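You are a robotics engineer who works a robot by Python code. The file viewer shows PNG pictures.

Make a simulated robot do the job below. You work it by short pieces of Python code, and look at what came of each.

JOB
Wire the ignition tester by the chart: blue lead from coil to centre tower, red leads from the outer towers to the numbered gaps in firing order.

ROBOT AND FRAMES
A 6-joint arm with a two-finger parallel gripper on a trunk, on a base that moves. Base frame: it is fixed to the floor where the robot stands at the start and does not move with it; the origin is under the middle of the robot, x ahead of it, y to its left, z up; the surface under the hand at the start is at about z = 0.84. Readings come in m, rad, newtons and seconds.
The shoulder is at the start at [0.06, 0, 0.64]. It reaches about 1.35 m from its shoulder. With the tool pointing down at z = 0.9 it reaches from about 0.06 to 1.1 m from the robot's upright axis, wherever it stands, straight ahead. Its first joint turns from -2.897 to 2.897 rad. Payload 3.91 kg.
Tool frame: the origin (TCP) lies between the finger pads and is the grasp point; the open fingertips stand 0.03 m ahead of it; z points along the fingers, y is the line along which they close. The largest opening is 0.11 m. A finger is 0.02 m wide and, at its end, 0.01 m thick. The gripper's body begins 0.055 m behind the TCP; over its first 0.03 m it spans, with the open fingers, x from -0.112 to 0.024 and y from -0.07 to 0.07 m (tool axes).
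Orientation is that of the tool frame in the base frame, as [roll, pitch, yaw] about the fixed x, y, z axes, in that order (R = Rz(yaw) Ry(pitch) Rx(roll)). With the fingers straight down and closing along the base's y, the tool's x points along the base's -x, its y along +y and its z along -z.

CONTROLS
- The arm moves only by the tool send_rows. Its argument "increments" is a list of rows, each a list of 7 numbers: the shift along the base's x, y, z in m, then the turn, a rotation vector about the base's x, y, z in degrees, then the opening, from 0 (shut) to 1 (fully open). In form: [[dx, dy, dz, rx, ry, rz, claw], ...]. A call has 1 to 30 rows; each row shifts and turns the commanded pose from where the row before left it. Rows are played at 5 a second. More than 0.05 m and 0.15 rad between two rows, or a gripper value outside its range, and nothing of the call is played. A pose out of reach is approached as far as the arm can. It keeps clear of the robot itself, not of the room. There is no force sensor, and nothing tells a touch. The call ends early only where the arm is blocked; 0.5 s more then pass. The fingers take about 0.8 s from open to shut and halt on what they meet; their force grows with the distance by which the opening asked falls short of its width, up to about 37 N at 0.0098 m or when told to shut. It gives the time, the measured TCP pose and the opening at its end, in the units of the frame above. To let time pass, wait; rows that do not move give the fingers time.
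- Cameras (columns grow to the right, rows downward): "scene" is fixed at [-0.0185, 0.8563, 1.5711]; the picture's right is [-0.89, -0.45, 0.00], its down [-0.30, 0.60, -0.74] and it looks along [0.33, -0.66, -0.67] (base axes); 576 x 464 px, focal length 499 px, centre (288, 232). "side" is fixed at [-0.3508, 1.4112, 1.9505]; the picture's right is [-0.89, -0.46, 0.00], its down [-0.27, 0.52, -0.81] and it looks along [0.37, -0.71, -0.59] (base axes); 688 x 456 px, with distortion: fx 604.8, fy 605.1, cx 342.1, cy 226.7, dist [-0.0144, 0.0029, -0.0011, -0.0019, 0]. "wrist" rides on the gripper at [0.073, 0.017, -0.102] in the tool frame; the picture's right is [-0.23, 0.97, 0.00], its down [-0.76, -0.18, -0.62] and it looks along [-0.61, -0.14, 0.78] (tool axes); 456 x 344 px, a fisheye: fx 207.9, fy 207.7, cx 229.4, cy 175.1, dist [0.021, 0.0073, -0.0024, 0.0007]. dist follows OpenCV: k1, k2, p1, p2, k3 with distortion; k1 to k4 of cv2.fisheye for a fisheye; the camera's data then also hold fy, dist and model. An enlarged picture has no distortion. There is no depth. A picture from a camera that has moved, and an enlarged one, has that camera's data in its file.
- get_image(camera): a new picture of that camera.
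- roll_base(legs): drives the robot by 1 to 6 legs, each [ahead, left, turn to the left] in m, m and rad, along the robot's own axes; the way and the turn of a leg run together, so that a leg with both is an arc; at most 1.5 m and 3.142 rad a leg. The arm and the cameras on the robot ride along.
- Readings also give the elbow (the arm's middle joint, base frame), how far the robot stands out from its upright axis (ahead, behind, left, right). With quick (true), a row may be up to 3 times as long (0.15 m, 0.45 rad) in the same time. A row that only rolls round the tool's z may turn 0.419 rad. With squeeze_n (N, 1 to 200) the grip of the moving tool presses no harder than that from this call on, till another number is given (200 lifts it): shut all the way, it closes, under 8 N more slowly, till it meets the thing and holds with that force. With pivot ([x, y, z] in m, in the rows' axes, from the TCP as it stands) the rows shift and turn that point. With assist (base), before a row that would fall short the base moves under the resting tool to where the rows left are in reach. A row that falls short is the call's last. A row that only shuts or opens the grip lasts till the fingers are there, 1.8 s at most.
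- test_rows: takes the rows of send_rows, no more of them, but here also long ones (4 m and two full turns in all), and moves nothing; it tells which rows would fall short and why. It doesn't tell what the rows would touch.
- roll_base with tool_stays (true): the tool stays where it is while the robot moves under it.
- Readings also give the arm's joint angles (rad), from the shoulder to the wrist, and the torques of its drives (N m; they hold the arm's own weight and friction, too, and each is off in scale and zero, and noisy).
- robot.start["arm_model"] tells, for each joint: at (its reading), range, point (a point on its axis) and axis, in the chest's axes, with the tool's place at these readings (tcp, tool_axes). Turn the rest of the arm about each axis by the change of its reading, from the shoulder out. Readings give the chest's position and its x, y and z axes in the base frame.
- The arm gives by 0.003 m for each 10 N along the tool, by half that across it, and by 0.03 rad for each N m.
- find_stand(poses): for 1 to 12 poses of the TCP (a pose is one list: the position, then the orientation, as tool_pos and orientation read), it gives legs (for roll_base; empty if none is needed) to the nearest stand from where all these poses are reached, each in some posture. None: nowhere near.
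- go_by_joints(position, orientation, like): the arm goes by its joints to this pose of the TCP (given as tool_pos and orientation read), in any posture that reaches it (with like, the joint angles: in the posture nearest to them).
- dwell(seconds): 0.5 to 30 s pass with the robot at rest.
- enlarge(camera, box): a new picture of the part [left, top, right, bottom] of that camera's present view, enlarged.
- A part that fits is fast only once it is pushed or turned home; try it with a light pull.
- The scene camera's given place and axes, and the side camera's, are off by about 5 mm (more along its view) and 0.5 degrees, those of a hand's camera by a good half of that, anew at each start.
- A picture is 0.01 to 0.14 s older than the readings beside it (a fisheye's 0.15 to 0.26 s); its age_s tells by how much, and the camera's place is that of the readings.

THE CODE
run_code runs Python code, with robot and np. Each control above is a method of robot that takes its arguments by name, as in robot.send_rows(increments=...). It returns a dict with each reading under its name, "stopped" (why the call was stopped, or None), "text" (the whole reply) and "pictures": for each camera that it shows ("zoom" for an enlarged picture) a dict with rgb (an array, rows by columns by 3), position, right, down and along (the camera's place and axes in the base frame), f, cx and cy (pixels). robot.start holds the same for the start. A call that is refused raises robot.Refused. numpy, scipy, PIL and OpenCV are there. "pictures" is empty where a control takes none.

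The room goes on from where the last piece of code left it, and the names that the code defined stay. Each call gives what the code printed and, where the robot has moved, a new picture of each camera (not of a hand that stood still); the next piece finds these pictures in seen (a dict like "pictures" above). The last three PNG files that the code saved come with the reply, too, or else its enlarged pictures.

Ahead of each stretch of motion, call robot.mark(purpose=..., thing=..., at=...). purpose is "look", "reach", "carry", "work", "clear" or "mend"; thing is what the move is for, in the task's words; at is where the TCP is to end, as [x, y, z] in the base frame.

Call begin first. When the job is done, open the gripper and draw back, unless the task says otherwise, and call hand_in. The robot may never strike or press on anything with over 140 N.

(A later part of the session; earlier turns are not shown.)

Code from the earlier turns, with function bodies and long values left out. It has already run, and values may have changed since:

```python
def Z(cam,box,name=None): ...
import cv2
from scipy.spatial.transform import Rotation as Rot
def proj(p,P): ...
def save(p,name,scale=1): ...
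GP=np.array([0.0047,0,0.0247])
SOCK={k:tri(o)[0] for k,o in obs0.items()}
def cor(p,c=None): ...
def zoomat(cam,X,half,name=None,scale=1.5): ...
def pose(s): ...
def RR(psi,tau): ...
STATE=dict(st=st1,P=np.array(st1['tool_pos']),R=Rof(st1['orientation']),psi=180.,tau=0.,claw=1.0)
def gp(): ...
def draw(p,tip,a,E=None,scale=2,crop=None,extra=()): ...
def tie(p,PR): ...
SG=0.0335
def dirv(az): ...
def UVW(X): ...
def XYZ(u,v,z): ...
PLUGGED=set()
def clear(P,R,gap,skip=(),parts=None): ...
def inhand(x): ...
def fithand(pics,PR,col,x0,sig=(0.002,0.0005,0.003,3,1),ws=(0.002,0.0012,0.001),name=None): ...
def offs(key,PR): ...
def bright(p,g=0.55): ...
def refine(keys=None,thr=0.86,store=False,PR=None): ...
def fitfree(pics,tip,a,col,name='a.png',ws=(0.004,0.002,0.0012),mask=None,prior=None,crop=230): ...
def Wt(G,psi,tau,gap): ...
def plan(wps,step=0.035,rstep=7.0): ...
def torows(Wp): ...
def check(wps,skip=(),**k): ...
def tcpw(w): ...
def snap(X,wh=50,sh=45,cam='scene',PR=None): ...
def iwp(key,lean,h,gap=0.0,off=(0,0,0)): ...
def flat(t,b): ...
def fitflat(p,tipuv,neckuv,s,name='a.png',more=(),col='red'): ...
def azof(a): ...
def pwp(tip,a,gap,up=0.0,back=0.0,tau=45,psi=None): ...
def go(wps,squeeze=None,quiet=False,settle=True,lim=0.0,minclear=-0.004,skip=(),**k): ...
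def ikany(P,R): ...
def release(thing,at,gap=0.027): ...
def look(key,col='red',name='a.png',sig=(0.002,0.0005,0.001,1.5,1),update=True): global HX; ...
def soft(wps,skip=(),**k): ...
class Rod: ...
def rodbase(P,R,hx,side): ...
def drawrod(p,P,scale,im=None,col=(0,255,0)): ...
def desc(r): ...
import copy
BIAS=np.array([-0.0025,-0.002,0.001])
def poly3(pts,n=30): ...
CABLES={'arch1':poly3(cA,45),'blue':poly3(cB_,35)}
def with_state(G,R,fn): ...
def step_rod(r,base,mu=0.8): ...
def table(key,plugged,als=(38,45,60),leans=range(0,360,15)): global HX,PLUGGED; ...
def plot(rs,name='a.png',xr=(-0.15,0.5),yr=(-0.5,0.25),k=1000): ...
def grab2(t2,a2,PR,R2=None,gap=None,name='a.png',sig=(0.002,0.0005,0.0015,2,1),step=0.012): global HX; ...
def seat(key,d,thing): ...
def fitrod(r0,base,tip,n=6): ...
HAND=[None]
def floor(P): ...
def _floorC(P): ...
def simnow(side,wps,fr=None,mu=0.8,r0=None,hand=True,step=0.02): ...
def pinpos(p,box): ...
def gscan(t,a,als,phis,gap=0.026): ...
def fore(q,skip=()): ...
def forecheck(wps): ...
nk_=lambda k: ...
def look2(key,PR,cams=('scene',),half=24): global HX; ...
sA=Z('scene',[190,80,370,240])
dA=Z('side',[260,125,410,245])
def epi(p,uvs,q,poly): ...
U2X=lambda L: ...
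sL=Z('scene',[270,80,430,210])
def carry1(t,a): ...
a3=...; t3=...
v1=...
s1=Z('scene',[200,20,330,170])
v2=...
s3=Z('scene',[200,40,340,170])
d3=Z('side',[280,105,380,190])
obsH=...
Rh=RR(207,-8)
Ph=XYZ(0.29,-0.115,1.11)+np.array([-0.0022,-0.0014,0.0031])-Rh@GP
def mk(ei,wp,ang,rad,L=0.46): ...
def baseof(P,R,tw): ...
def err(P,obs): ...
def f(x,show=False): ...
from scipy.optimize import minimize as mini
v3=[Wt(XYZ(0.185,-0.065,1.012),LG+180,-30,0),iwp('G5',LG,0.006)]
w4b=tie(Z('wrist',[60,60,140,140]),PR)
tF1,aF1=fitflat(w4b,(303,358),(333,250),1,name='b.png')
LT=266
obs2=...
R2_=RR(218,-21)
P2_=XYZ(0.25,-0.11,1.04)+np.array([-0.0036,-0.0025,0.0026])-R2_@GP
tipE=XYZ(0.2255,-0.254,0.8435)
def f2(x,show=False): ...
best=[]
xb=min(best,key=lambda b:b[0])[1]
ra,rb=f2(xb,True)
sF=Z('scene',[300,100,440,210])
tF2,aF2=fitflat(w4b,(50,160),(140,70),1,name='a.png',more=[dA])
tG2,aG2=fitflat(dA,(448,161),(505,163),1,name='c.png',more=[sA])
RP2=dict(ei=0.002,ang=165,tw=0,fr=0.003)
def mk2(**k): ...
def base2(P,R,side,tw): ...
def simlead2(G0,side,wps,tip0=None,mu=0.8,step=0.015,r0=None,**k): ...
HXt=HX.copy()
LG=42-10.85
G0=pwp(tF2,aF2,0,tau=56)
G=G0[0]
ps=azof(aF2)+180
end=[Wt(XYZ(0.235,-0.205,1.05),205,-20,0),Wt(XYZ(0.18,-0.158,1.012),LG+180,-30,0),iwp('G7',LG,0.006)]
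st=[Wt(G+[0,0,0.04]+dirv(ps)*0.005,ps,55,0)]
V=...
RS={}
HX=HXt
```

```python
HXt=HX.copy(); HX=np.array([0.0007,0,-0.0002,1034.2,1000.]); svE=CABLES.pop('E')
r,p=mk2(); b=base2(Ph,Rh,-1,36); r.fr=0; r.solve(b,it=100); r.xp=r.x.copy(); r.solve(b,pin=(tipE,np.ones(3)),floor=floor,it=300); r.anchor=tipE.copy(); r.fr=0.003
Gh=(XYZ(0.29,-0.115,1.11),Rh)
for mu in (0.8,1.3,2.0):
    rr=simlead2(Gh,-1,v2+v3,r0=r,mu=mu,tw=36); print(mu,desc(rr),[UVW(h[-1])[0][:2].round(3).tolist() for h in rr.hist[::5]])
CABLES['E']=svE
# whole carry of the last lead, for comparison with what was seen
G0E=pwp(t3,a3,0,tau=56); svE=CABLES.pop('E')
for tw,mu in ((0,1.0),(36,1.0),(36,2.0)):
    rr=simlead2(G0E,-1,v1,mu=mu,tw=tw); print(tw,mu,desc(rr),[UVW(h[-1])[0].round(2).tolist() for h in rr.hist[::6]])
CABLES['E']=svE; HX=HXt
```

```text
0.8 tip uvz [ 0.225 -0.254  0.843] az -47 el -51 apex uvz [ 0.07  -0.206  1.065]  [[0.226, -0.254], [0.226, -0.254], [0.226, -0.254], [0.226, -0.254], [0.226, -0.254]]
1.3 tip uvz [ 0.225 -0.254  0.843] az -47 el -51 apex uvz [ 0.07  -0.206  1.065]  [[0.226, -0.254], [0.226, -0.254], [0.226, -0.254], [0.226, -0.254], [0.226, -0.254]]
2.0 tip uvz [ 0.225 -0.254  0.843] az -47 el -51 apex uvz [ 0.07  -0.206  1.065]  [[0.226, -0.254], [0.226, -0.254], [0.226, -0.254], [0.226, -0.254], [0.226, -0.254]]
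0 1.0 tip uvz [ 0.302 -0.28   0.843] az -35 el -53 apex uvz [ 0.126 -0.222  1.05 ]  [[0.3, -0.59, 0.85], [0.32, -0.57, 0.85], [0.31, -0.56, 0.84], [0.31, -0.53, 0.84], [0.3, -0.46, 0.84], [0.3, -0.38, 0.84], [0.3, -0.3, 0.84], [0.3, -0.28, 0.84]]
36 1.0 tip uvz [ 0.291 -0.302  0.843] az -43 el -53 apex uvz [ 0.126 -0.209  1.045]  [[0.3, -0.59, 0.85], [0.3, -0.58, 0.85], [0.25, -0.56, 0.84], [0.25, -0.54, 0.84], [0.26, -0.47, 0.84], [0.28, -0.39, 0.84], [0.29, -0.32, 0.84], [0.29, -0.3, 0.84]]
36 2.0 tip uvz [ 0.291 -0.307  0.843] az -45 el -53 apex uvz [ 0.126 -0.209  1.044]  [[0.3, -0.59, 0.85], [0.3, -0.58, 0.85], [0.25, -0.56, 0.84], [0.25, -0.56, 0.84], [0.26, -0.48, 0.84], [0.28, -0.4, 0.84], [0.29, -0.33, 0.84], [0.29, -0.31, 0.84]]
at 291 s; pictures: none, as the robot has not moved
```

```python
sG=zoomat('side',np.array([0.42,-0.26,0.85]),22); save(bright(sG,.8),'a.png')
tG1,aG1=fitfree([dA,sA,sL],np.array([0.438,-0.256,0.849]),dirv(24),'red',name=None,prior=lambda t,b:flat(t,b)*5)
tG2,aG2=fitfree([dA,sA,sL],tG2,aG2,'red',name=None,prior=lambda t,b:flat(t,b)*5)
print('lateral gap',np.cross(aG1,(tG2-aG2*SG)-(tG1-aG1*SG))[2])
for tau in (45,50,53,56):
    for ps in (190,195,200,204):
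        w_=pwp(tG1,aG1,0.022,tau=tau,psi=ps); R=w_[1]; P=w_[0]-R@GP; q=ikany(P,R); cs=clear(P+BIAS,R,0.022)
        print(tau,ps,q.round(2),[(c[0],c[1],c[2]) for c in cs[1:4]],fore(q))
HXt=HX.copy()
for al in (36,38,40,42):
    HX=np.array([0,0,0,1000.+al,1000.])
    for lu in (30,35,40):
        o=[]
        for h in (0.012,-0.0145):
            w_=iwp('G7',lu-10.85,h); R=w_[1]; P=w_[0]-R@GP; q=ikany(P,R); o.append('j5 %.3f'%q[4])
        print(al,lu,o,clear(P+BIAS,R,0.022,skip=['G7'])[:2])
HX=HXt
```

```text
tip [ 0.441  -0.2619  0.8418] uvz [ 0.2104 -0.4109  0.8418] az 21.9 el -0.0 e 0.37
tip [ 0.4522 -0.2852  0.8498] uvz [ 0.2258 -0.4317  0.8498] az 21.6 el 1.7 e 0.43
lateral gap -0.025675136292371465
45 190 [ 0.76  0.    2.08  0.94  0.78 -1.54] [(0.032, 'cam', 'table'), (0.044, 'rail', 'table'), (0.0448, 'wrist', 'wall')] (0.067, 'wall', {})
45 195 [ 0.78  0.02  2.06  0.94  0.85 -1.61] [(0.0295, 'wrist', 'wall'), (0.032, 'cam', 'table'), (0.044, 'rail', 'table')] (0.054, 'wall', {})
45 200 [ 0.79  0.04  2.03  0.93  0.93 -1.67] [(0.0154, 'wrist', 'wall'), (0.032, 'cam', 'table'), (0.044, 'rail', 'table')] (0.042, 'wall', {})
45 204 [ 0.79  0.06  2.01  0.92  0.98 -1.72] [(0.0049, 'wrist', 'wall'), (0.032, 'cam', 'table'), (0.044, 'rail', 'table')] (0.032, 'wall', {})
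50 190 [ 0.78  0.    2.11  1.09  0.79 -1.68] [(0.0187, 'cam', 'table'), (0.0377, 'rail', 'table'), (0.0392, 'wrist', 'wall')] (0.062, 'wall', {})
50 195 [ 0.8   0.02  2.08  1.07  0.86 -1.73] [(0.0187, 'cam', 'table'), (0.0227, 'wrist', 'wall'), (0.0377, 'rail', 'table')] (0.048, 'wall', {})
50 200 [ 0.81  0.04  2.06  1.05  0.94 -1.78] [(0.0073, 'wrist', 'wall'), (0.0187, 'cam', 'table'), (0.0377, 'rail', 'table')] (0.035, 'wall', {})
50 204 [ 0.82  0.06  2.04  1.04  1.   -1.82] [(-0.0041, 'wrist', 'wall'), (0.0187, 'cam', 'table'), (0.0377, 'rail', 'table')] (0.024, 'wall', {})
53 190 [ 0.79  0.    2.13  1.18  0.79 -1.76] [(0.0107, 'cam', 'table'), (0.0338, 'rail', 'table'), (0.0362, 'wrist', 'wall')] (0.059, 'wall', {})
53 195 [ 0.81  0.02  2.1   1.15  0.87 -1.8 ] [(0.0107, 'cam', 'table'), (0.019, 'wrist', 'wall'), (0.0338, 'rail', 'table')] (0.045, 'wall', {})
53 200 [ 0.82  0.05  2.08  1.13  0.95 -1.84] [(0.0029, 'wrist', 'wall'), (0.0107, 'cam', 'table'), (0.0338, 'rail', 'table')] (0.031, 'wall', {})
53 204 [ 0.83  0.06  2.05  1.1   1.01 -1.87] [(-0.0062, 'finger', 'table'), (0.0107, 'cam', 'table'), (0.0338, 'rail', 'table')] (0.02, 'wall', {})
56 190 [ 0.81  0.    2.14  1.26  0.81 -1.84] [(0.0026, 'cam', 'table'), (0.0298, 'rail', 'table'), (0.0334, 'wrist', 'wall')] (0.056, 'wall', {})
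56 195 [ 0.82  0.02  2.12  1.23  0.89 -1.87] [(0.0026, 'cam', 'table'), (0.0155, 'wrist', 'wall'), (0.0298, 'rail', 'table')] (0.041, 'wall', {})
56 200 [ 0.83  0.05  2.09  1.2   0.97 -1.9 ] [(-0.0011, 'wrist', 'wall'), (0.0026, 'cam', 'table'), (0.0298, 'rail', 'table')] (0.027, 'wall', {})
56 204 [ 0.84  0.07  2.07  1.17  1.03 -1.93] [(-0.0061, 'finger', 'table'), (0.0026, 'cam', 'table'), (0.0298, 'rail', 'table')] (0.016, 'wall', {})
36 30 ['j5 2.008', 'j5 1.961'] [(0.0076, 'finger', 'pG6'), (0.0339, 'rail', 'pG5')]
36 35 ['j5 1.989', 'j5 1.944'] [(0.0058, 'finger', 'pG6'), (0.0294, 'rail', 'pG5')]
36 40 ['j5 1.968', 'j5 1.923'] [(0.0046, 'finger', 'pG6'), (0.0269, 'rail', 'pG5')]
38 30 ['j5 2.035', 'j5 1.989'] [(0.0076, 'finger', 'pG6'), (0.0329, 'rail', 'pG5')]
38 35 ['j5 2.016', 'j5 1.970'] [(0.0057, 'finger', 'pG6'), (0.0277, 'rail', 'pG5')]
38 40 ['j5 1.993', 'j5 1.948'] [(0.0039, 'finger', 'pG6'), (0.0246, 'rail', 'pG5')]
40 30 ['j5 2.062', 'j5 2.016'] [(0.0076, 'finger', 'pG6'), (0.0319, 'rail', 'pG5')]
40 35 ['j5 2.042', 'j5 1.997'] [(0.0054, 'finger', 'pG6'), (0.0262, 'rail', 'pG5')]
40 40 ['j5 2.019', 'j5 1.974'] [(0.0033, 'finger', 'pG6'), (0.0225, 'rail', 'pG5')]
42 30 ['j5 2.089', 'j5 2.043'] [(0.0076, 'finger', 'pG6'), (0.0312, 'rail', 'pG5')]
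42 35 ['j5 2.068', 'j5 2.023'] [(0.0053, 'finger', 'pG6'), (0.0249, 'rail', 'pG5')]
42 40 ['j5 2.044', 'j5 1.999'] [(0.0029, 'finger', 'pG6'), (0.0204, 'rail', 'pG5')]
at 291 s; pictures: a.png
```

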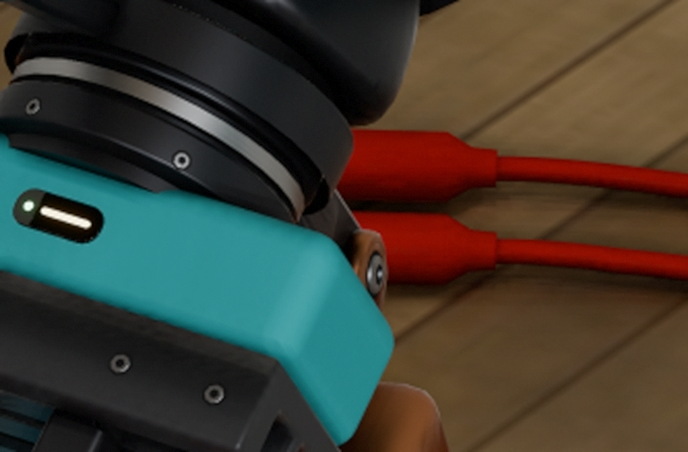

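```python
for p,tu,nu in ((dA,(447,182),(505,186)),(sL,(178,189),(248,191))):
    tG1,aG1=fitflat(p,tu,nu,1,name=None)
tG2,aG2=fitflat(sL,(176,163),(245,165),1,name=None); tG2,aG2=fitflat(dA,(448,161),(505,163),1,name=None)
HXt=HX.copy(); HX=np.array([0,0,0,1037.,1000.]); LG=40-10.85
G0=pwp(tG1,aG1,0,tau=53,psi=193); G=G0[0]; ps=193
end=[Wt(XYZ(0.235,-0.205,1.04),206,-24,0),Wt(XYZ(0.18,-0.158,1.008),LG+180,-33,0),iwp('G7',LG,0.006)]
st=[Wt(G+[0.004,0.004,0.04],ps,51,0)]
V={'A':st+[Wt(XYZ(0.25,-0.38,0.99),195,32,0),Wt(XYZ(0.31,-0.31,1.06),198,8,0),Wt(XYZ(0.30,-0.25,1.07),202,-10,0)]+end,
   'B':st+[Wt(XYZ(0.29,-0.39,0.97),195,35,0),Wt(XYZ(0.37,-0.31,1.06),198,12,0),Wt(XYZ(0.33,-0.24,1.08),202,-8,0)]+end,
   'C':st+[Wt(XYZ(0.215,-0.36,0.98),196,25,0),Wt(XYZ(0.245,-0.28,1.04),200,-3,0)]+end}
RS={}
for k,v in V.items():
    with_state(G0[0],G0[1],lambda:check(v,skip=('G7',)))
    for tw in (0,36):
        r=simlead2(G0,-1,v,tip0=tG2,tw=tw); RS[k,tw]=r; print(k,tw,desc(r))
plot([RS[k] for k in RS],'a.png',yr=(-0.6,0.25)); plot(RS['A',36].hist[::6]+[RS['A',36]],'b.png',yr=(-0.6,0.25))
HX=HXt
```

```text
tip [ 0.4364 -0.2508  0.849 ] uvz [ 0.2038 -0.4009  0.849 ] az 22.4 el 0.0 e 0.41
tip [ 0.4363 -0.2496  0.8481] uvz [ 0.2034 -0.3998  0.8481] az 23.0 el -1.8 e 0.44
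tip [ 0.4523 -0.2869  0.849 ] uvz [ 0.2262 -0.4334  0.849 ] az 18.3 el 0.0 e 0.43
tip [ 0.4517 -0.2826  0.849 ] uvz [ 0.2247 -0.4292  0.849 ] az 26.0 el -0.0 e 0.30
rows 18 qmin [-0.04 -0.04  1.16 -0.31  0.86 -1.64] qmax [ 0.78  0.31  2.07  1.06  1.97 -0.51] dq 0.17 ok edge 0.134 maxrow 0.037
   {'finger': (0.0132, 'pG6', 17)}
A 0 tip uvz [ 0.239 -0.326  0.843] az -33 el -31 apex uvz [ 0.018 -0.268  1.003] 
A 36 tip uvz [ 0.246 -0.358  0.843] az -39 el -30 apex uvz [ 0.028 -0.274  0.993] 
rows 20 qmin [-0.04 -0.04  1.06 -0.31  0.86 -1.64] qmax [ 0.78  0.36  2.07  1.06  1.97 -0.51] dq 0.15 ok edge 0.119 maxrow 0.036
   {'finger': (0.0132, 'pG6', 19)}
B 0 tip uvz [ 0.253 -0.313  0.843] az -27 el -30 apex uvz [ 0.026 -0.274  0.999] 
B 36 tip uvz [ 0.256 -0.339  0.843] az -33 el -30 apex uvz [ 0.03  -0.275  0.993] 
rows 17 qmin [-0.04 -0.05  1.32 -0.31  0.86 -1.65] qmax [ 0.78  0.25  2.07  1.07  1.97 -0.51] dq 0.2 ok edge 0.151 maxrow 0.035
   {'finger': (0.0132, 'pG6', 16)}
C 0 tip uvz [ 0.231 -0.332  0.843] az -36 el -32 apex uvz [ 0.015 -0.266  1.005] 
C 36 tip uvz [ 0.235 -0.37   0.843] az -44 el -30 apex uvz [ 0.024 -0.271  0.995]
at 291 s; pictures: a.png, b.png
```

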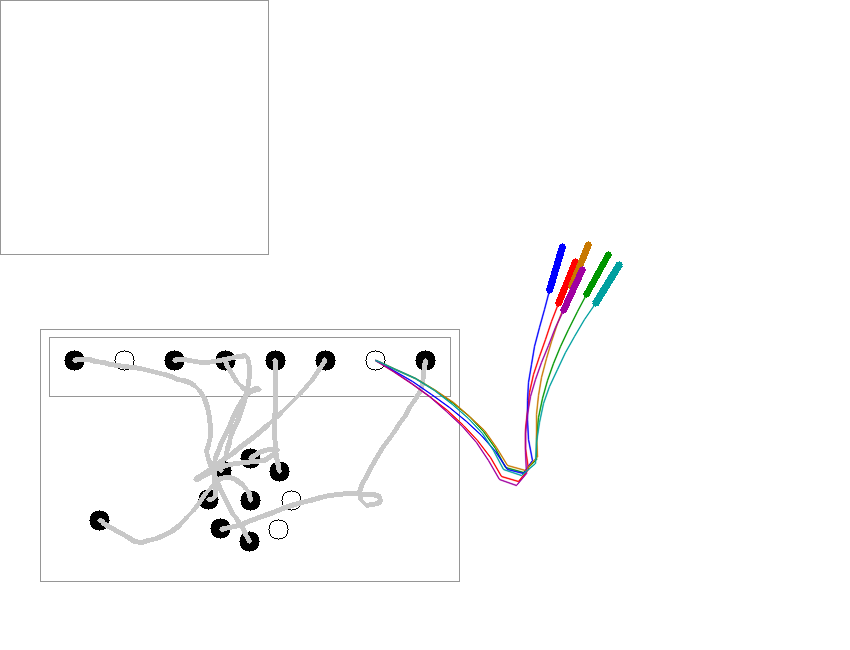

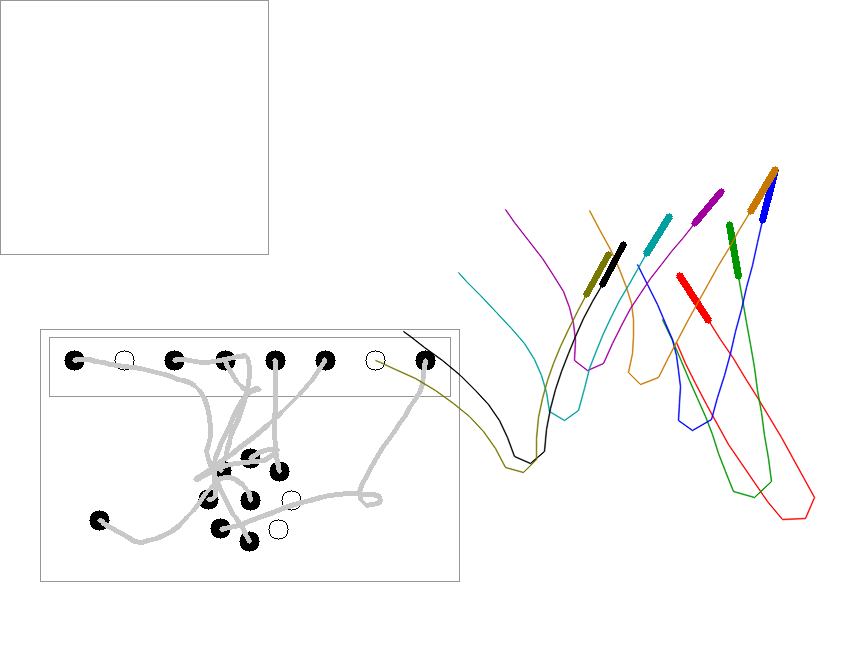

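```python
R0=STATE['R']; wl=Wt(XYZ(0.14,-0.14,1.125),101,-33,0.026)
w=[(gp()+dirv(LT)*0.022+[0,0,0.010],R0,0.023),Wt(XYZ(0.08,-0.09,1.06),92,-45,0.024),wl]
check(w,skip=('T6',))
release('red lead',tcpw(wl),0.023)
w[0]=(gp()+dirv(LT)*0.022+[0,0,0.012],R0,0.023)
go(w,skip=('T6',),step=0.03)
save(Z('scene',[150,30,440,250])['rgb'],'a.png')
PR=refine(); wA=tie(Z('wrist',[80,0,300,200]),PR); save(bright(wA),'b.png')
```

```text
rows 7 qmin [ 0.3  -0.16  1.45  0.53  1.58  1.18] qmax [0.31 0.05 2.02 0.9  1.9  1.24] dq 0.1 ok edge 0.205 maxrow 0.034
   {'finger': (0.0271, 'T7', 0), 'copper': (0.0382, 'pG8', 2)}
t 294.2 gp [0.4204 0.0147 1.1254] err mm [-2.4 -2.8  0.4] rot [-0.05 -0.04 -0.18] gap 0.0261 tq [-1.68, -19.31, 2.41, -26.07, 0.71, 0.73, -0.09]
holes ['T7', 'T8'] res 0.11 vs reading [-1.  -0.5  0.2] vs cmd [-3.4 -3.3  0.7] sd [0.57 0.53 0.91]
at 294 s; pictures: scene, wrist, side, a.png, b.png
```

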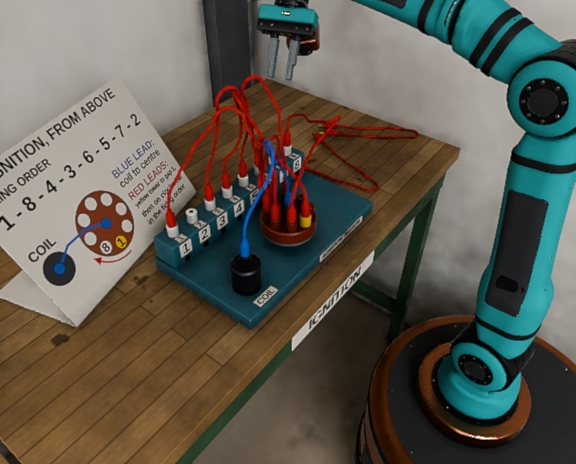

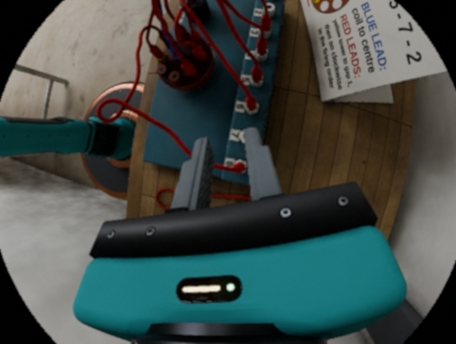

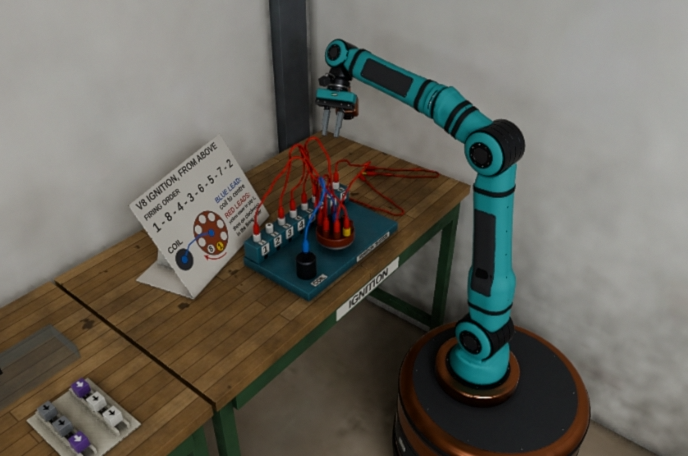

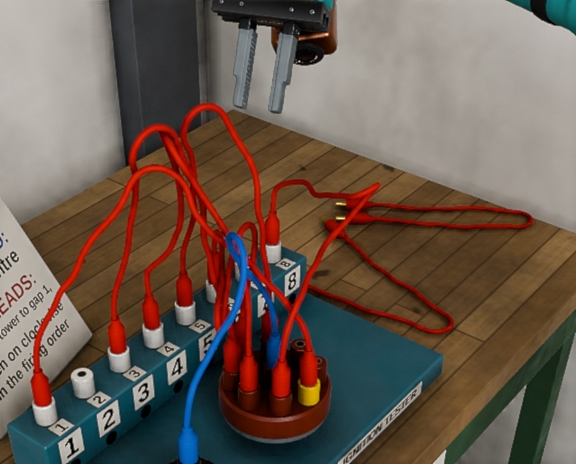

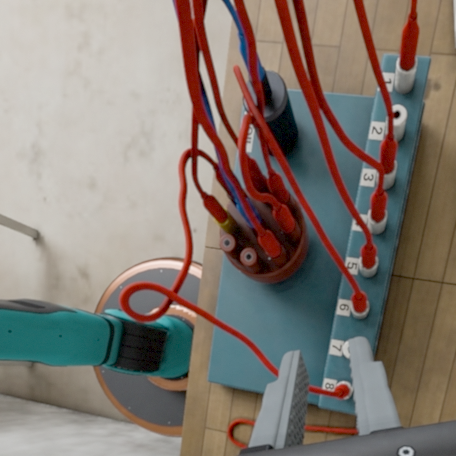

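```python
sA=Z('scene',[190,60,370,220]); dA=Z('side',[270,125,400,225])
sG=zoomat('scene',np.array([0.42,-0.25,0.85]),22); dG=zoomat('side',np.array([0.42,-0.25,0.85]),20)
tG1,aG1=fitfree([dG],tG1,aG1,'red',name='a.png',prior=lambda t,b:flat(t,b)*3)
tF2,aF2=fitfree([dG],tF2,aF2,'red',name=None,prior=lambda t,b:flat(t,b)*3)
tG2,aG2=fitfree([dG],tG2,aG2,'red',name=None,prior=lambda t,b:flat(t,b)*3)
save(sA['rgb'],'b.png'); save(dG['rgb'],'c.png')
wh=pwp(tG1,aG1,0.03,up=0.024,back=0.012,tau=53,psi=193)
w=[Wt(XYZ(0.215,-0.26,1.11),135,-6,0.03),Wt(XYZ(0.195,-0.385,0.97),182,38,0.03),wh]
check(w); soft(w); forecheck(w); check(w+[pwp(tG1,aG1,0.03,tau=53,psi=193)])
```

```text
tip [ 0.4356 -0.2491  0.849 ] uvz [ 0.2027 -0.3994  0.849 ] az 24.2 el 0.0 e 0.20
tip [ 0.4505 -0.2392  0.849 ] uvz [ 0.2154 -0.3869  0.849 ] az -32.1 el -0.0 e 0.18
tip [ 0.4516 -0.2835  0.849 ] uvz [ 0.2249 -0.4302  0.849 ] az 24.2 el 0.0 e 0.09
rows 19 qmin [ 0.3  -0.09  1.27  0.03  0.82 -1.72] qmax [0.82 0.16 2.1  1.11 1.95 1.08] dq 0.27 ok edge 0.176 maxrow 0.036
   {'finger': (0.0251, 'table', 18), 'wrist': (0.0292, 'wall', 18)}
   cables near: {}
   forearm 18 (0.054, 'wall', {})
rows 20 qmin [ 0.3  -0.09  1.27  0.03  0.83 -1.76] qmax [0.81 0.16 2.12 1.15 1.95 1.08] dq 0.28 ok edge 0.176 maxrow 0.036
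   {'finger': (0.0011, 'table', 19), 'wrist': (0.0301, 'wall', 18), 'cam': (0.0179, 'table', 19)}
at 294 s; pictures: a.png, b.png, c.png
```

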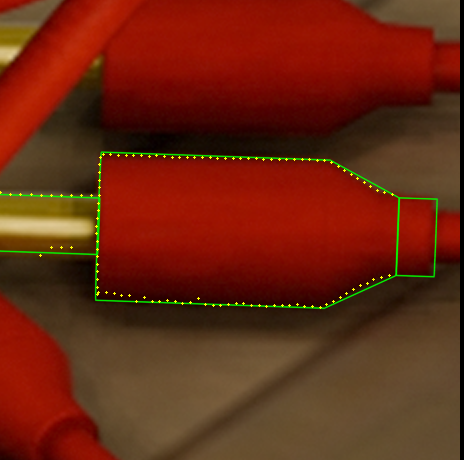

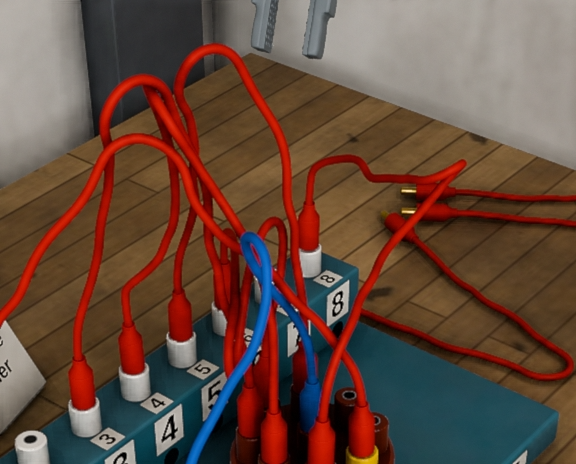

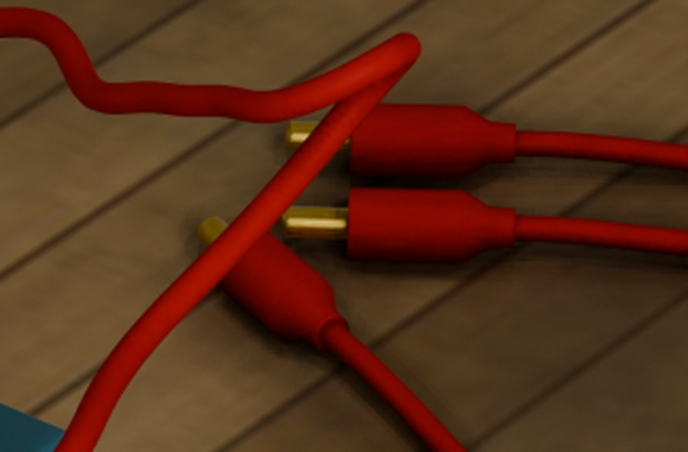

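```python
CABLES['H']=CABLES['H']-np.outer(np.sin(np.linspace(0,np.pi,45))**2,[0.004,0.006,0.006])
robot.mark(purpose='reach',thing='red lead',at=tcpw(pwp(tG1,aG1,0.03,tau=53,psi=193)))
go(w)
PR=pose(STATE['st']); wP,sP=snap(tG1-aG1*0.028,45,PR=PR)
t3,a3=fitfree([wP],tG1,aG1,'red',name='a.png',prior=lambda t,b:np.r_[flat(t,b),((t-tG1)@aG1)/0.002,np.cross(b,aG1)[2]/0.03],crop=260)
print('dG',(t3-a3*SG)-(PR[0]+PR[1]@GP))
```

```text
t 299.7 gp [ 0.3949 -0.2689  0.8736] err mm [-1.7 -3.1  1.6] rot [ 0.04  0.36 -0.08] gap 0.0295 tq [-1.52, -15.49, 2.39, -25.47, 0.81, 0.57, -0.02]
tip [ 0.4386 -0.2483  0.8473] uvz [ 0.2055 -0.398   0.8473] az 24.7 el -0.0 e 0.04
dG [ 0.0133  0.0066 -0.0262]
at 300 s; pictures: scene, wrist, side, a.png
```

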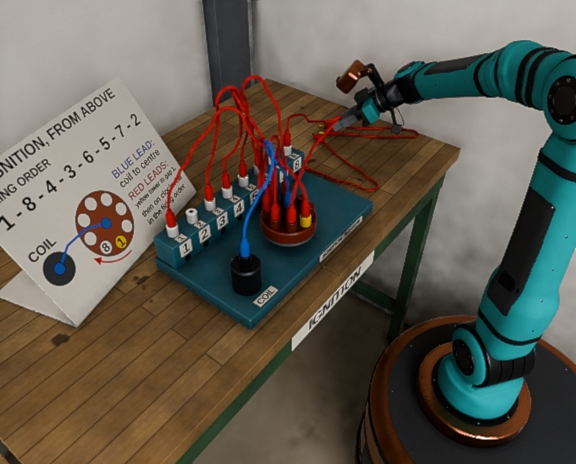

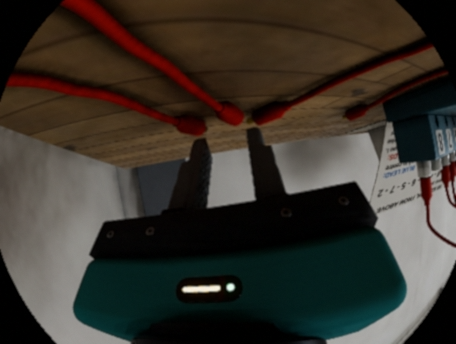

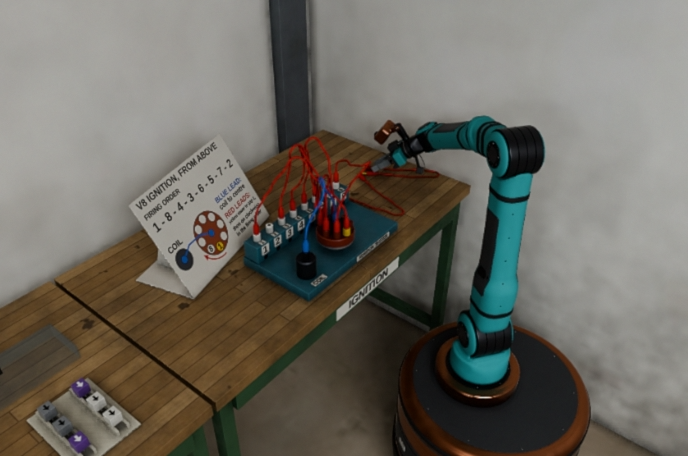

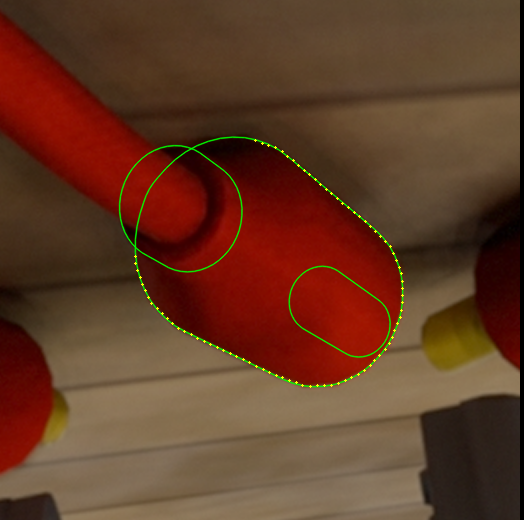

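```python
grab2(t3-a3*0.001+[0,0,0.0009],a3,PR,R2=RR(195,53),gap=0.0275)
```

```text
dG [ 0.0124  0.0062 -0.0253] axis in tool [-0.5927  0.1692  0.7875]
t 301.3 gp [ 0.4063 -0.2625  0.8486] err mm [-2.8 -2.9  2. ] rot [ 0.23  0.24 -0.06] gap 0.0155 tq [-1.41, -16.91, 2.25, -25.09, 0.78, 0.93, -0.02]
HX [ 0.95 -0.2  -0.49] [37.3  3.4] e 0.03
at 301 s; pictures: scene, wrist, side, a.png
```

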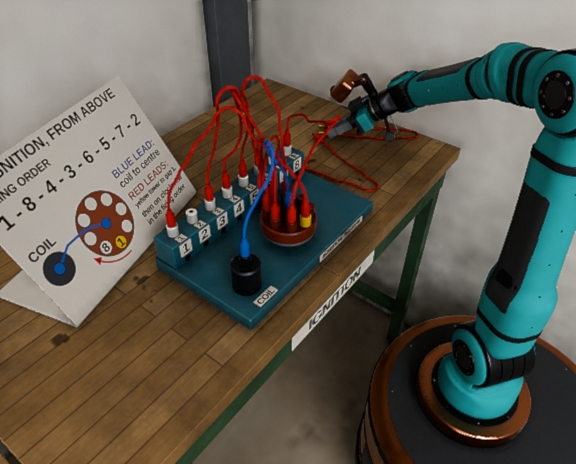

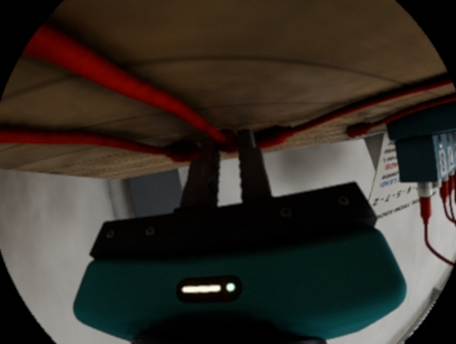

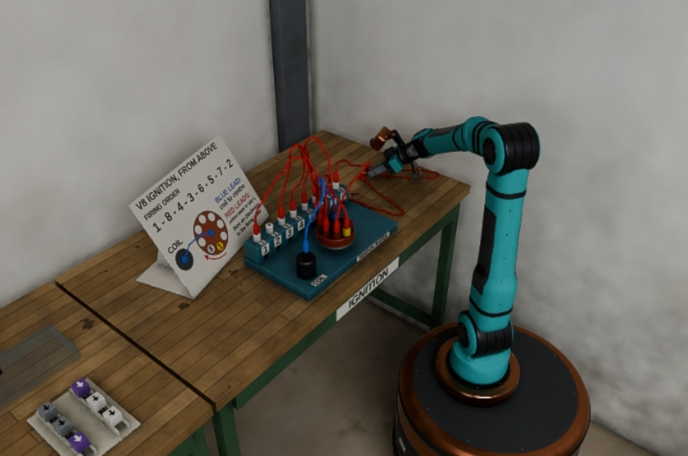

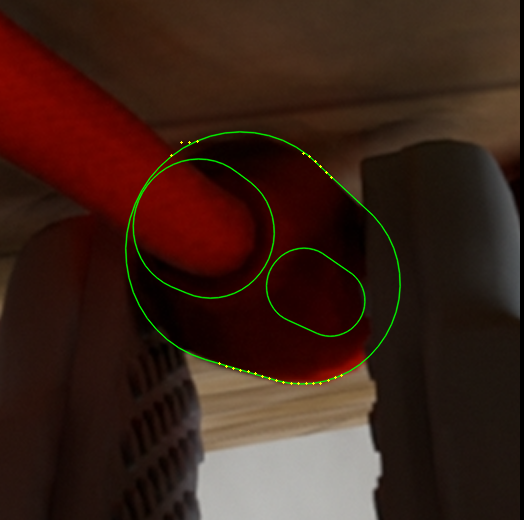

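```python
def iwp(key,lean,h,gap=0.0,off=(0,0,0)):
    """waypoint with the held plug upright, its tip h over the socket, hand leaning toward 'lean'"""
    t,a=inhand(HX); R=RR(lean+180,-(HX[3]-1000)); v=np.cross(R@a,[0,0,-1.]); R=Rot.from_rotvec(v).as_matrix()@R
    X=SOCK[key] if isinstance(key,str) else np.array(key)
    return (X+np.array(off)+[0,0,h]-R@(t-GP)-BIAS,R,gap)
G=gp().copy()
v1=[Wt(G+[0.003,0.003,0.04],194,51,0),Wt(XYZ(0.25,-0.38,0.99),195,32,0),Wt(XYZ(0.305,-0.31,1.055),198,8,0),Wt(XYZ(0.295,-0.25,1.06),202,-10,0),Wt(XYZ(0.235,-0.2,1.035),206,-24,0)]
check(v1); soft(v1); forecheck(v1)
robot.mark(purpose='carry',thing='red lead',at=tcpw(iwp('G7',LG,0.006)))
go(v1,step=0.028,rstep=6)
PR=refine(); w=tie(Z('wrist',[185,95,275,185]),PR); sH=zoomat('scene',PR[0]+PR[1]@GP,26); dH=zoomat('side',PR[0]+PR[1]@GP,24)
x,e=fithand([w,sH],PR,'red',HX,sig=(0.002,0.0005,0.002,2,2),name='a.png'); print((x[:3]*1000).round(2),(x[3:]-1000).round(1),e)
save(Z('scene',[180,30,440,230])['rgb'],'b.png')
```

```text
rows 14 qmin [ 0.13 -0.04  1.19 -0.24  0.88 -1.66] qmax [ 0.78  0.3   2.07  1.06  1.91 -0.62] dq 0.17 ok edge 0.137 maxrow 0.036
   {'finger': (0.0336, 'table', 0), 'wrist': (0.0385, 'wall', 0)}
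   cables near: {}
   forearm 0 (0.063, 'wall', {})
t 305.6 gp [ 0.5029 -0.0624  1.0381] err mm [-2.  -3.   3.1] rot [0.38 0.   0.12] gap 0.0154 tq [-0.5, -27.71, 1.88, -27.06, -0.35, 1.11, 0.0]
holes ['G7'] res 0.03 vs reading [-1.8  0.3  0.3] vs cmd [-3.7 -2.7  3.4] sd [0.35 0.42 1.06]
[ 1.2  -0.31  2.75] [37.4  0.4] 0.12086856776922336
at 306 s; pictures: scene, wrist, side, a.png, b.png
```

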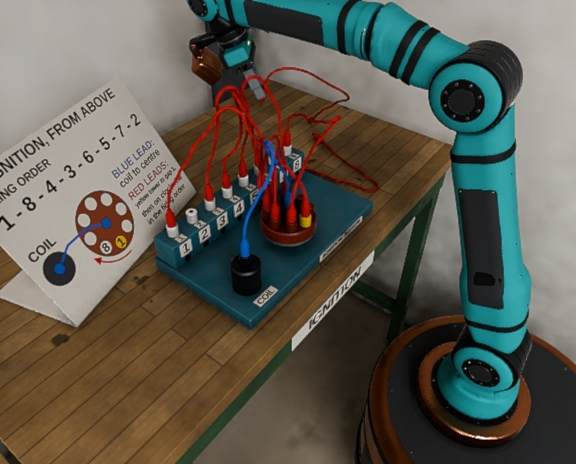

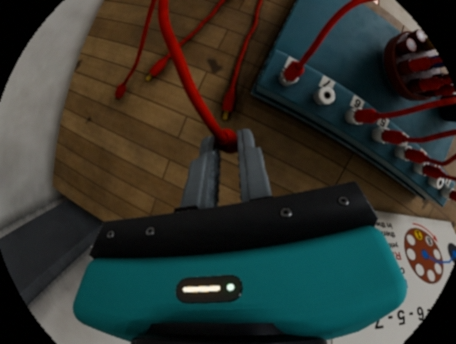

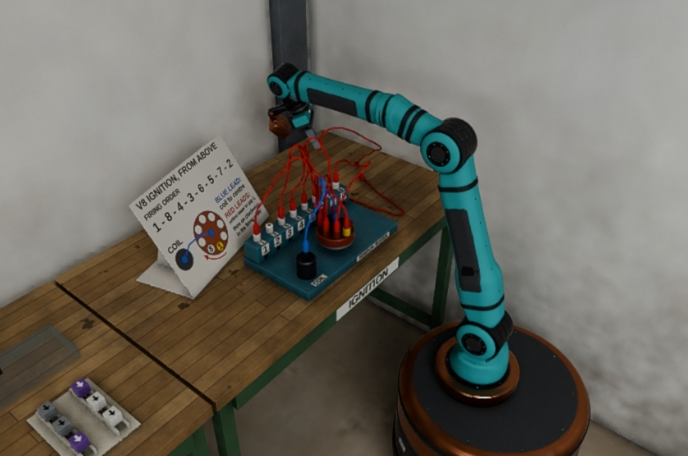

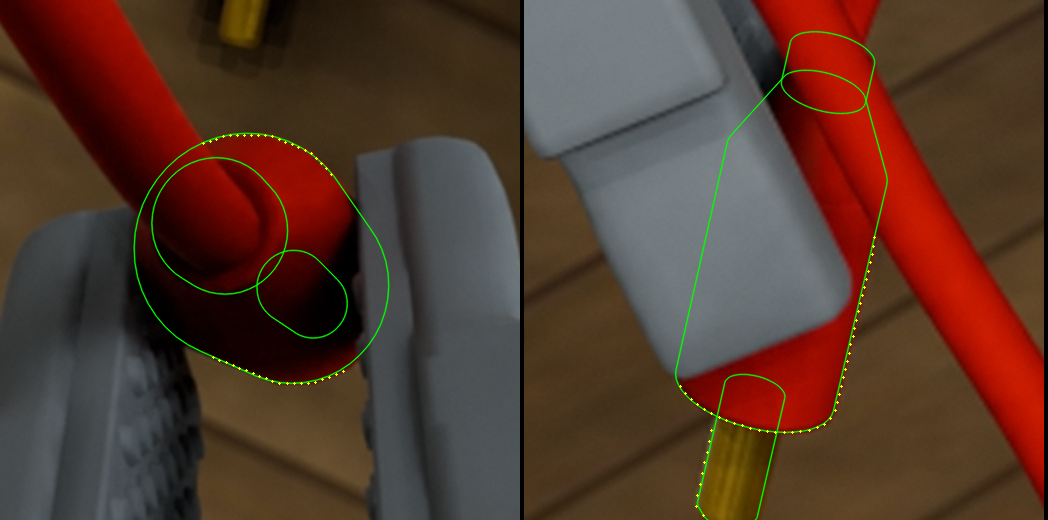

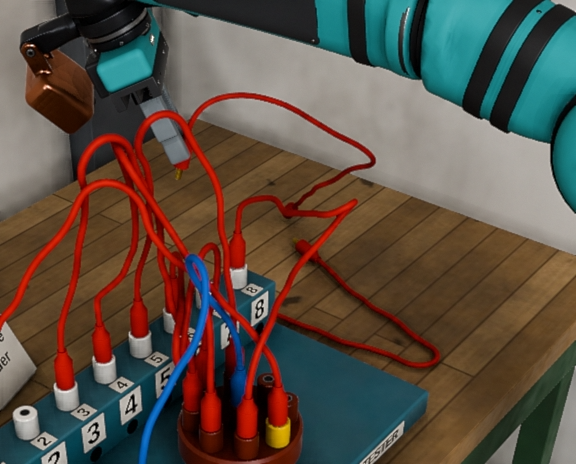

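```python
HX=np.array([0.001,-0.0002,0.0012,1037.4,1000.4]); LG=42-10.85
v3=[Wt(XYZ(0.178,-0.155,1.008),LG+180,-33,0),iwp('G7',LG,0.0055)]
check(v3,skip=('G7',)); soft(v3); forecheck(v3)
robot.mark(purpose='carry',thing='red lead',at=tcpw(v3[-1]))
go(v3,step=0.02,rstep=4,skip=('G7',))
PR,d=look('G7')
```

```text
rows 4 qmin [-0.05  0.17  1.4  -0.33  1.92 -0.63] qmax [ 0.08  0.22  1.58 -0.28  1.97 -0.53] dq 0.06 ok edge 0.159 maxrow 0.033
   {'finger': (0.0124, 'pG6', 3)}
   cables near: {'G6': (0.006, 'rail', 3), 'A6': (0.013, 'finger', 3), 'G5': (0.004, 'body', 3), 'E': (0.005, 'rail', 3)}
   forearm 3 (0.136, 'chart', {'E': -0.015})
t 308.6 gp [0.426  0.0322 0.9891] err mm [-3.  -2.6  2.3] rot [ 0.19  0.06 -0.25] gap 0.0154 tq [-1.54, -23.72, 2.69, -26.31, -0.49, 1.29, -0.03]
holes ['T7'] res 0.04 vs reading [-0.3  0.2  0.2] vs cmd [-3.3 -2.4  2.6] sd [0.62 0.47 0.86]
in hand [0.83 0.01 1.46] [36.5  0.7] e 0.07
tip-hole mm [-1.33 -0.14  6.83] axis [-0.017 -0.    -1.   ]
at 309 s; pictures: scene, wrist, side, a.png
```

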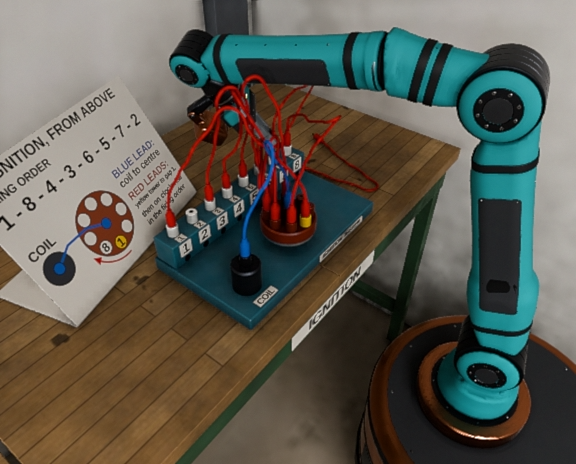

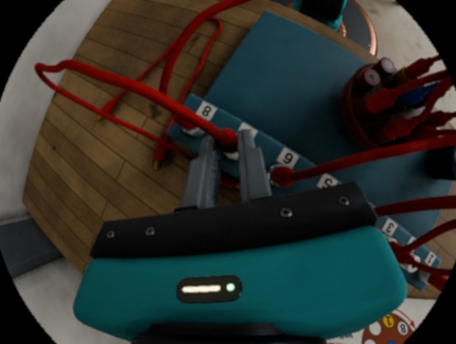

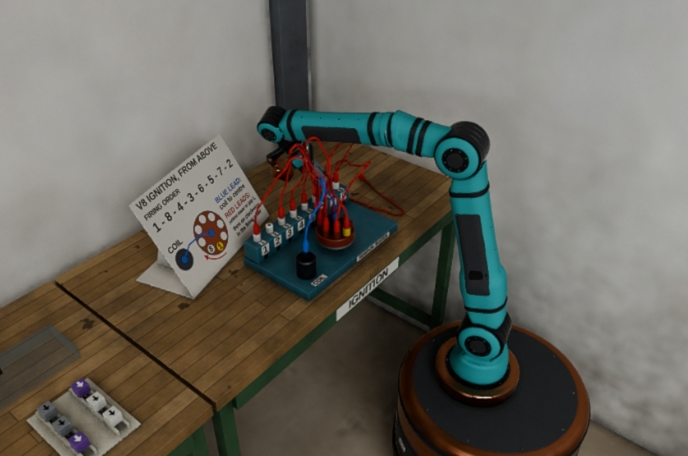

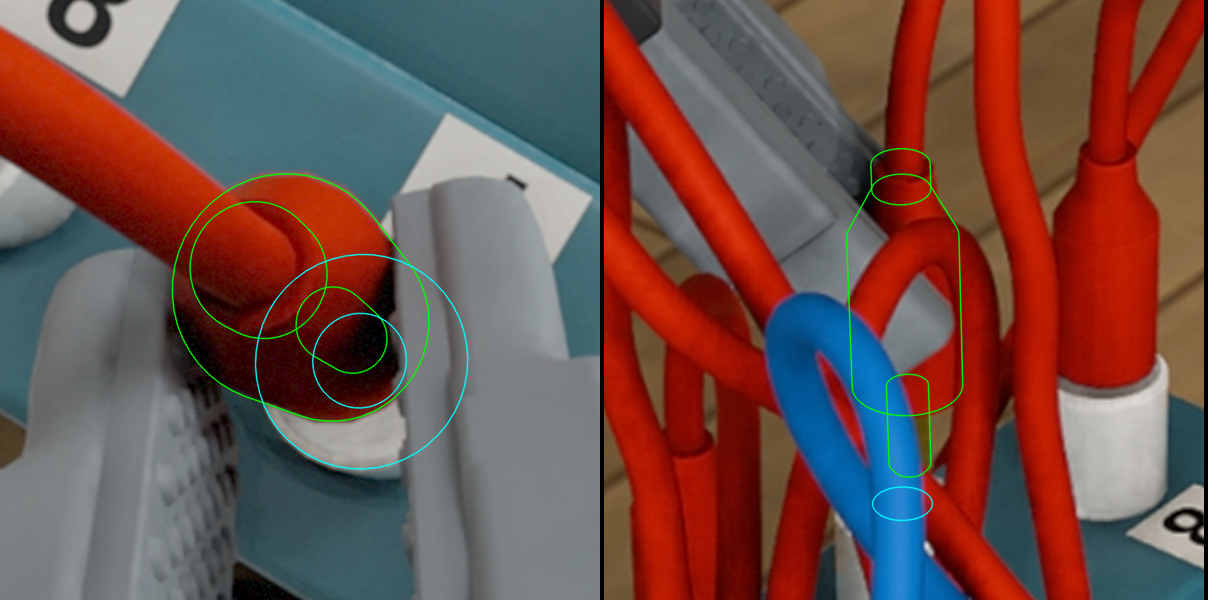

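```python
PRa=refine(thr=0.55); d=offs('G7',PRa)
wz=tie(Z('wrist',[212,125,252,165]),PRa); wt=tie(Z('wrist',[350,45,410,105]),PRa)
def circ(im,p,X,r,col=(0,255,255),k=1):
    th=np.linspace(0,2*np.pi,90); P=X+r*np.stack([np.cos(th),np.sin(th),0*th],1); cv2.polylines(im,[np.round((proj(cor(p),P)+.5)*k*8).astype(np.int32)],True,col,1,cv2.LINE_AA,3); return im
b=bright(wz); im=cv2.resize(b['rgb'] if isinstance(b,dict) else b,None,fx=2,fy=2,interpolation=cv2.INTER_CUBIC)
circ(im,wz,SOCK['G7']-[0,0,.0012],0.0105,k=2); circ(im,wz,SOCK['G7']*[1,1,0]+[0,0,0.928],0.0105,(255,255,0),k=2); save(im,'a.png')
b=bright(wt); im=cv2.resize(b['rgb'] if isinstance(b,dict) else b,None,fx=2,fy=2,interpolation=cv2.INTER_CUBIC)
for k in ('T7','T8'): circ(im,wt,SOCK[k],0.0046,k=2)
save(im,'b.png')
t,a=inhand(HX); T,A=PRa[0]+PRa[1]@t,PRa[1]@a
save(draw(bright(zoomat('side',SOCK['G7']+[0,0,0.015],26),.8),T,A,extra=[(SOCK['G7'],0.0046)],crop=300),'c.png')
```

```text
holes ['T7', 'T8'] res 0.01 vs reading [-0.1 -0.3 -0.1] vs cmd [-3.1 -3.   2.3] sd [0.59 0.45 0.8 ]
tip-hole mm [-1.1  -0.73  6.54] axis [-0.016 -0.001 -1.   ]
at 309 s; pictures: a.png, b.png, c.png
```

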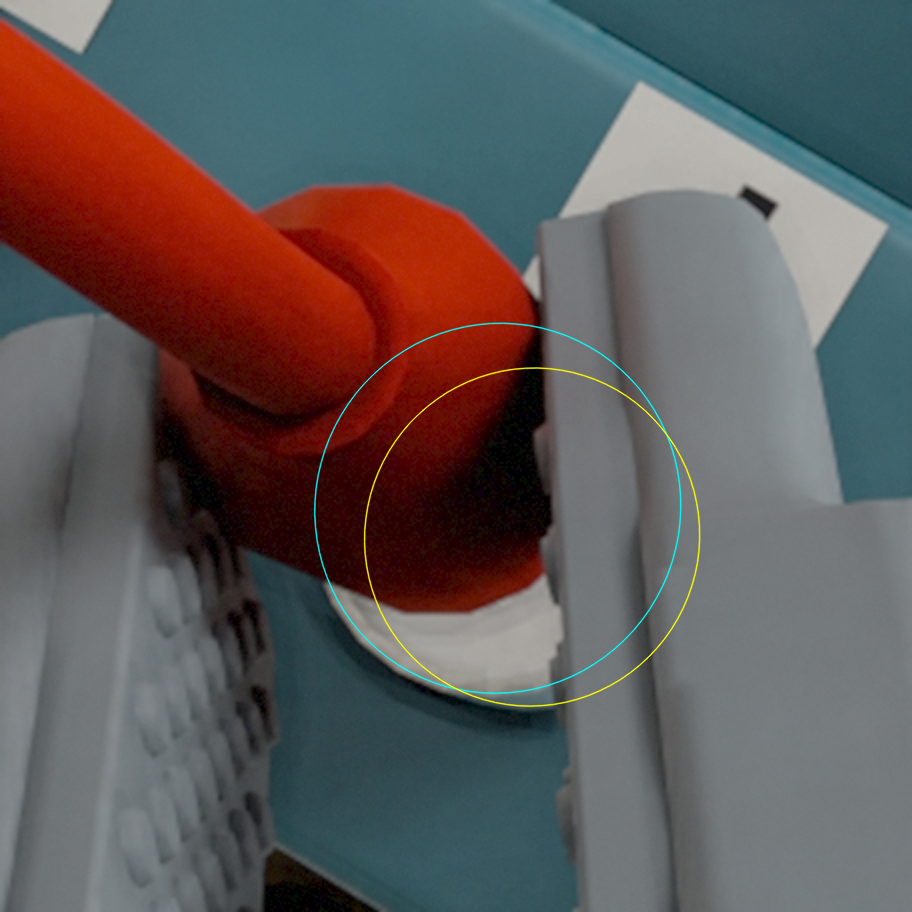

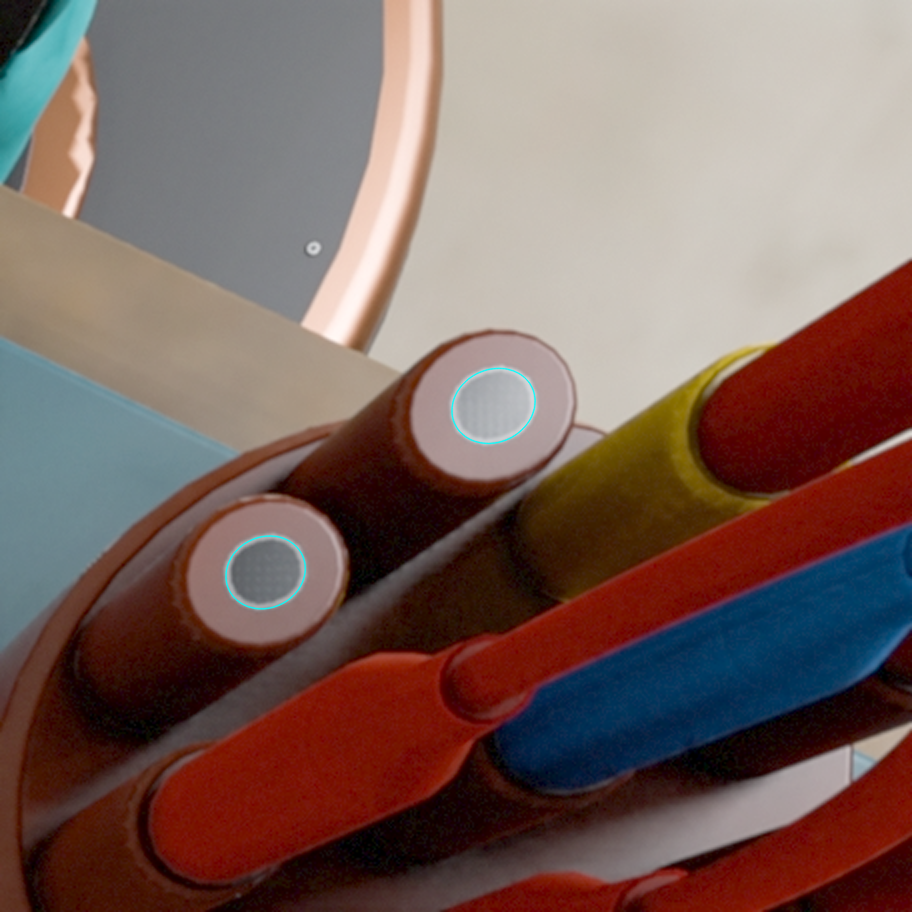

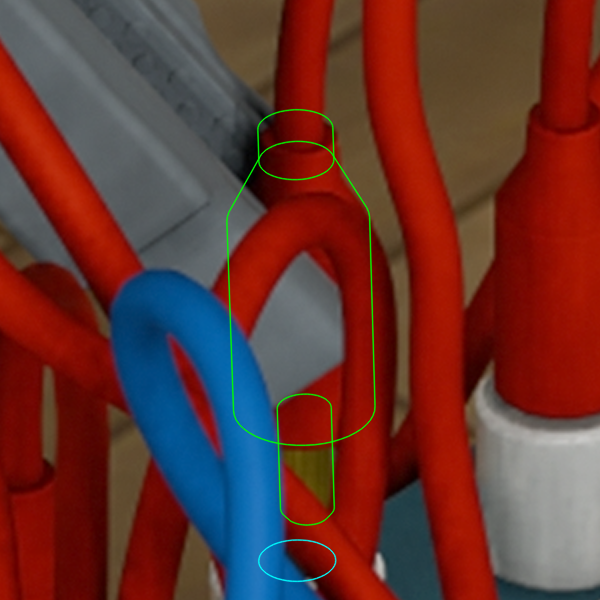

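```python
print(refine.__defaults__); refine.__defaults__=(None,0.55,False,None)
HX[3]=1036.9; HX[0]=0.0009
d=offs('G7',PRa)+np.array([-0.0002,0,0])
seat('G7',d,'red lead')
PR,d=look('G7',update=False)
```

```text
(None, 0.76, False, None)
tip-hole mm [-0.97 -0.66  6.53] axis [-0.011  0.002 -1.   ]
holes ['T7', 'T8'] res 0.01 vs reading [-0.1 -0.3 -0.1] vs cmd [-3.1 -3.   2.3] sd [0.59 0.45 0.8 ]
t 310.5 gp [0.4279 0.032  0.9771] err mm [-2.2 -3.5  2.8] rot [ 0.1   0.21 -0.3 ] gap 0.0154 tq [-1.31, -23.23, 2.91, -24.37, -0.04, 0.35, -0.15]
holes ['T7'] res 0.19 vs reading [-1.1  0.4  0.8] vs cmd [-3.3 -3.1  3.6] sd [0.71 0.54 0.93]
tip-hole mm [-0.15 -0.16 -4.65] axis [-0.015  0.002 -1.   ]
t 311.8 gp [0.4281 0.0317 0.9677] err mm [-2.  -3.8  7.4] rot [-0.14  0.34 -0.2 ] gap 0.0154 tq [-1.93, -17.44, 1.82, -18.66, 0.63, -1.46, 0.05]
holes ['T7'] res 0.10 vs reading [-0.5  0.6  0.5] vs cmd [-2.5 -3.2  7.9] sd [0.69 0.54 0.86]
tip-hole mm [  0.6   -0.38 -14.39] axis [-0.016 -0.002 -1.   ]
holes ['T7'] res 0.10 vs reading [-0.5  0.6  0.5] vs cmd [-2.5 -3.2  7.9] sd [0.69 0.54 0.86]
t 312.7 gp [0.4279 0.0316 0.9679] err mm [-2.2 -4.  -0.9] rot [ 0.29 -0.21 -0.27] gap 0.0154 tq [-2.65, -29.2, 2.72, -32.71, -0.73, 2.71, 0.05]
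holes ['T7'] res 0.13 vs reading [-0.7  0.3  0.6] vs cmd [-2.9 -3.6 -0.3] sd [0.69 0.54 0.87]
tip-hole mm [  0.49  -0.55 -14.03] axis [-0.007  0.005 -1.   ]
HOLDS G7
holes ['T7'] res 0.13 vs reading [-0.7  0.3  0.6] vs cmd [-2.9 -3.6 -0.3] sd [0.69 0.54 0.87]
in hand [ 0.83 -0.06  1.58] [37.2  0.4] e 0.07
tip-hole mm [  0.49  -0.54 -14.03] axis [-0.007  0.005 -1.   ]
at 313 s; pictures: scene, wrist, side, a.png
```

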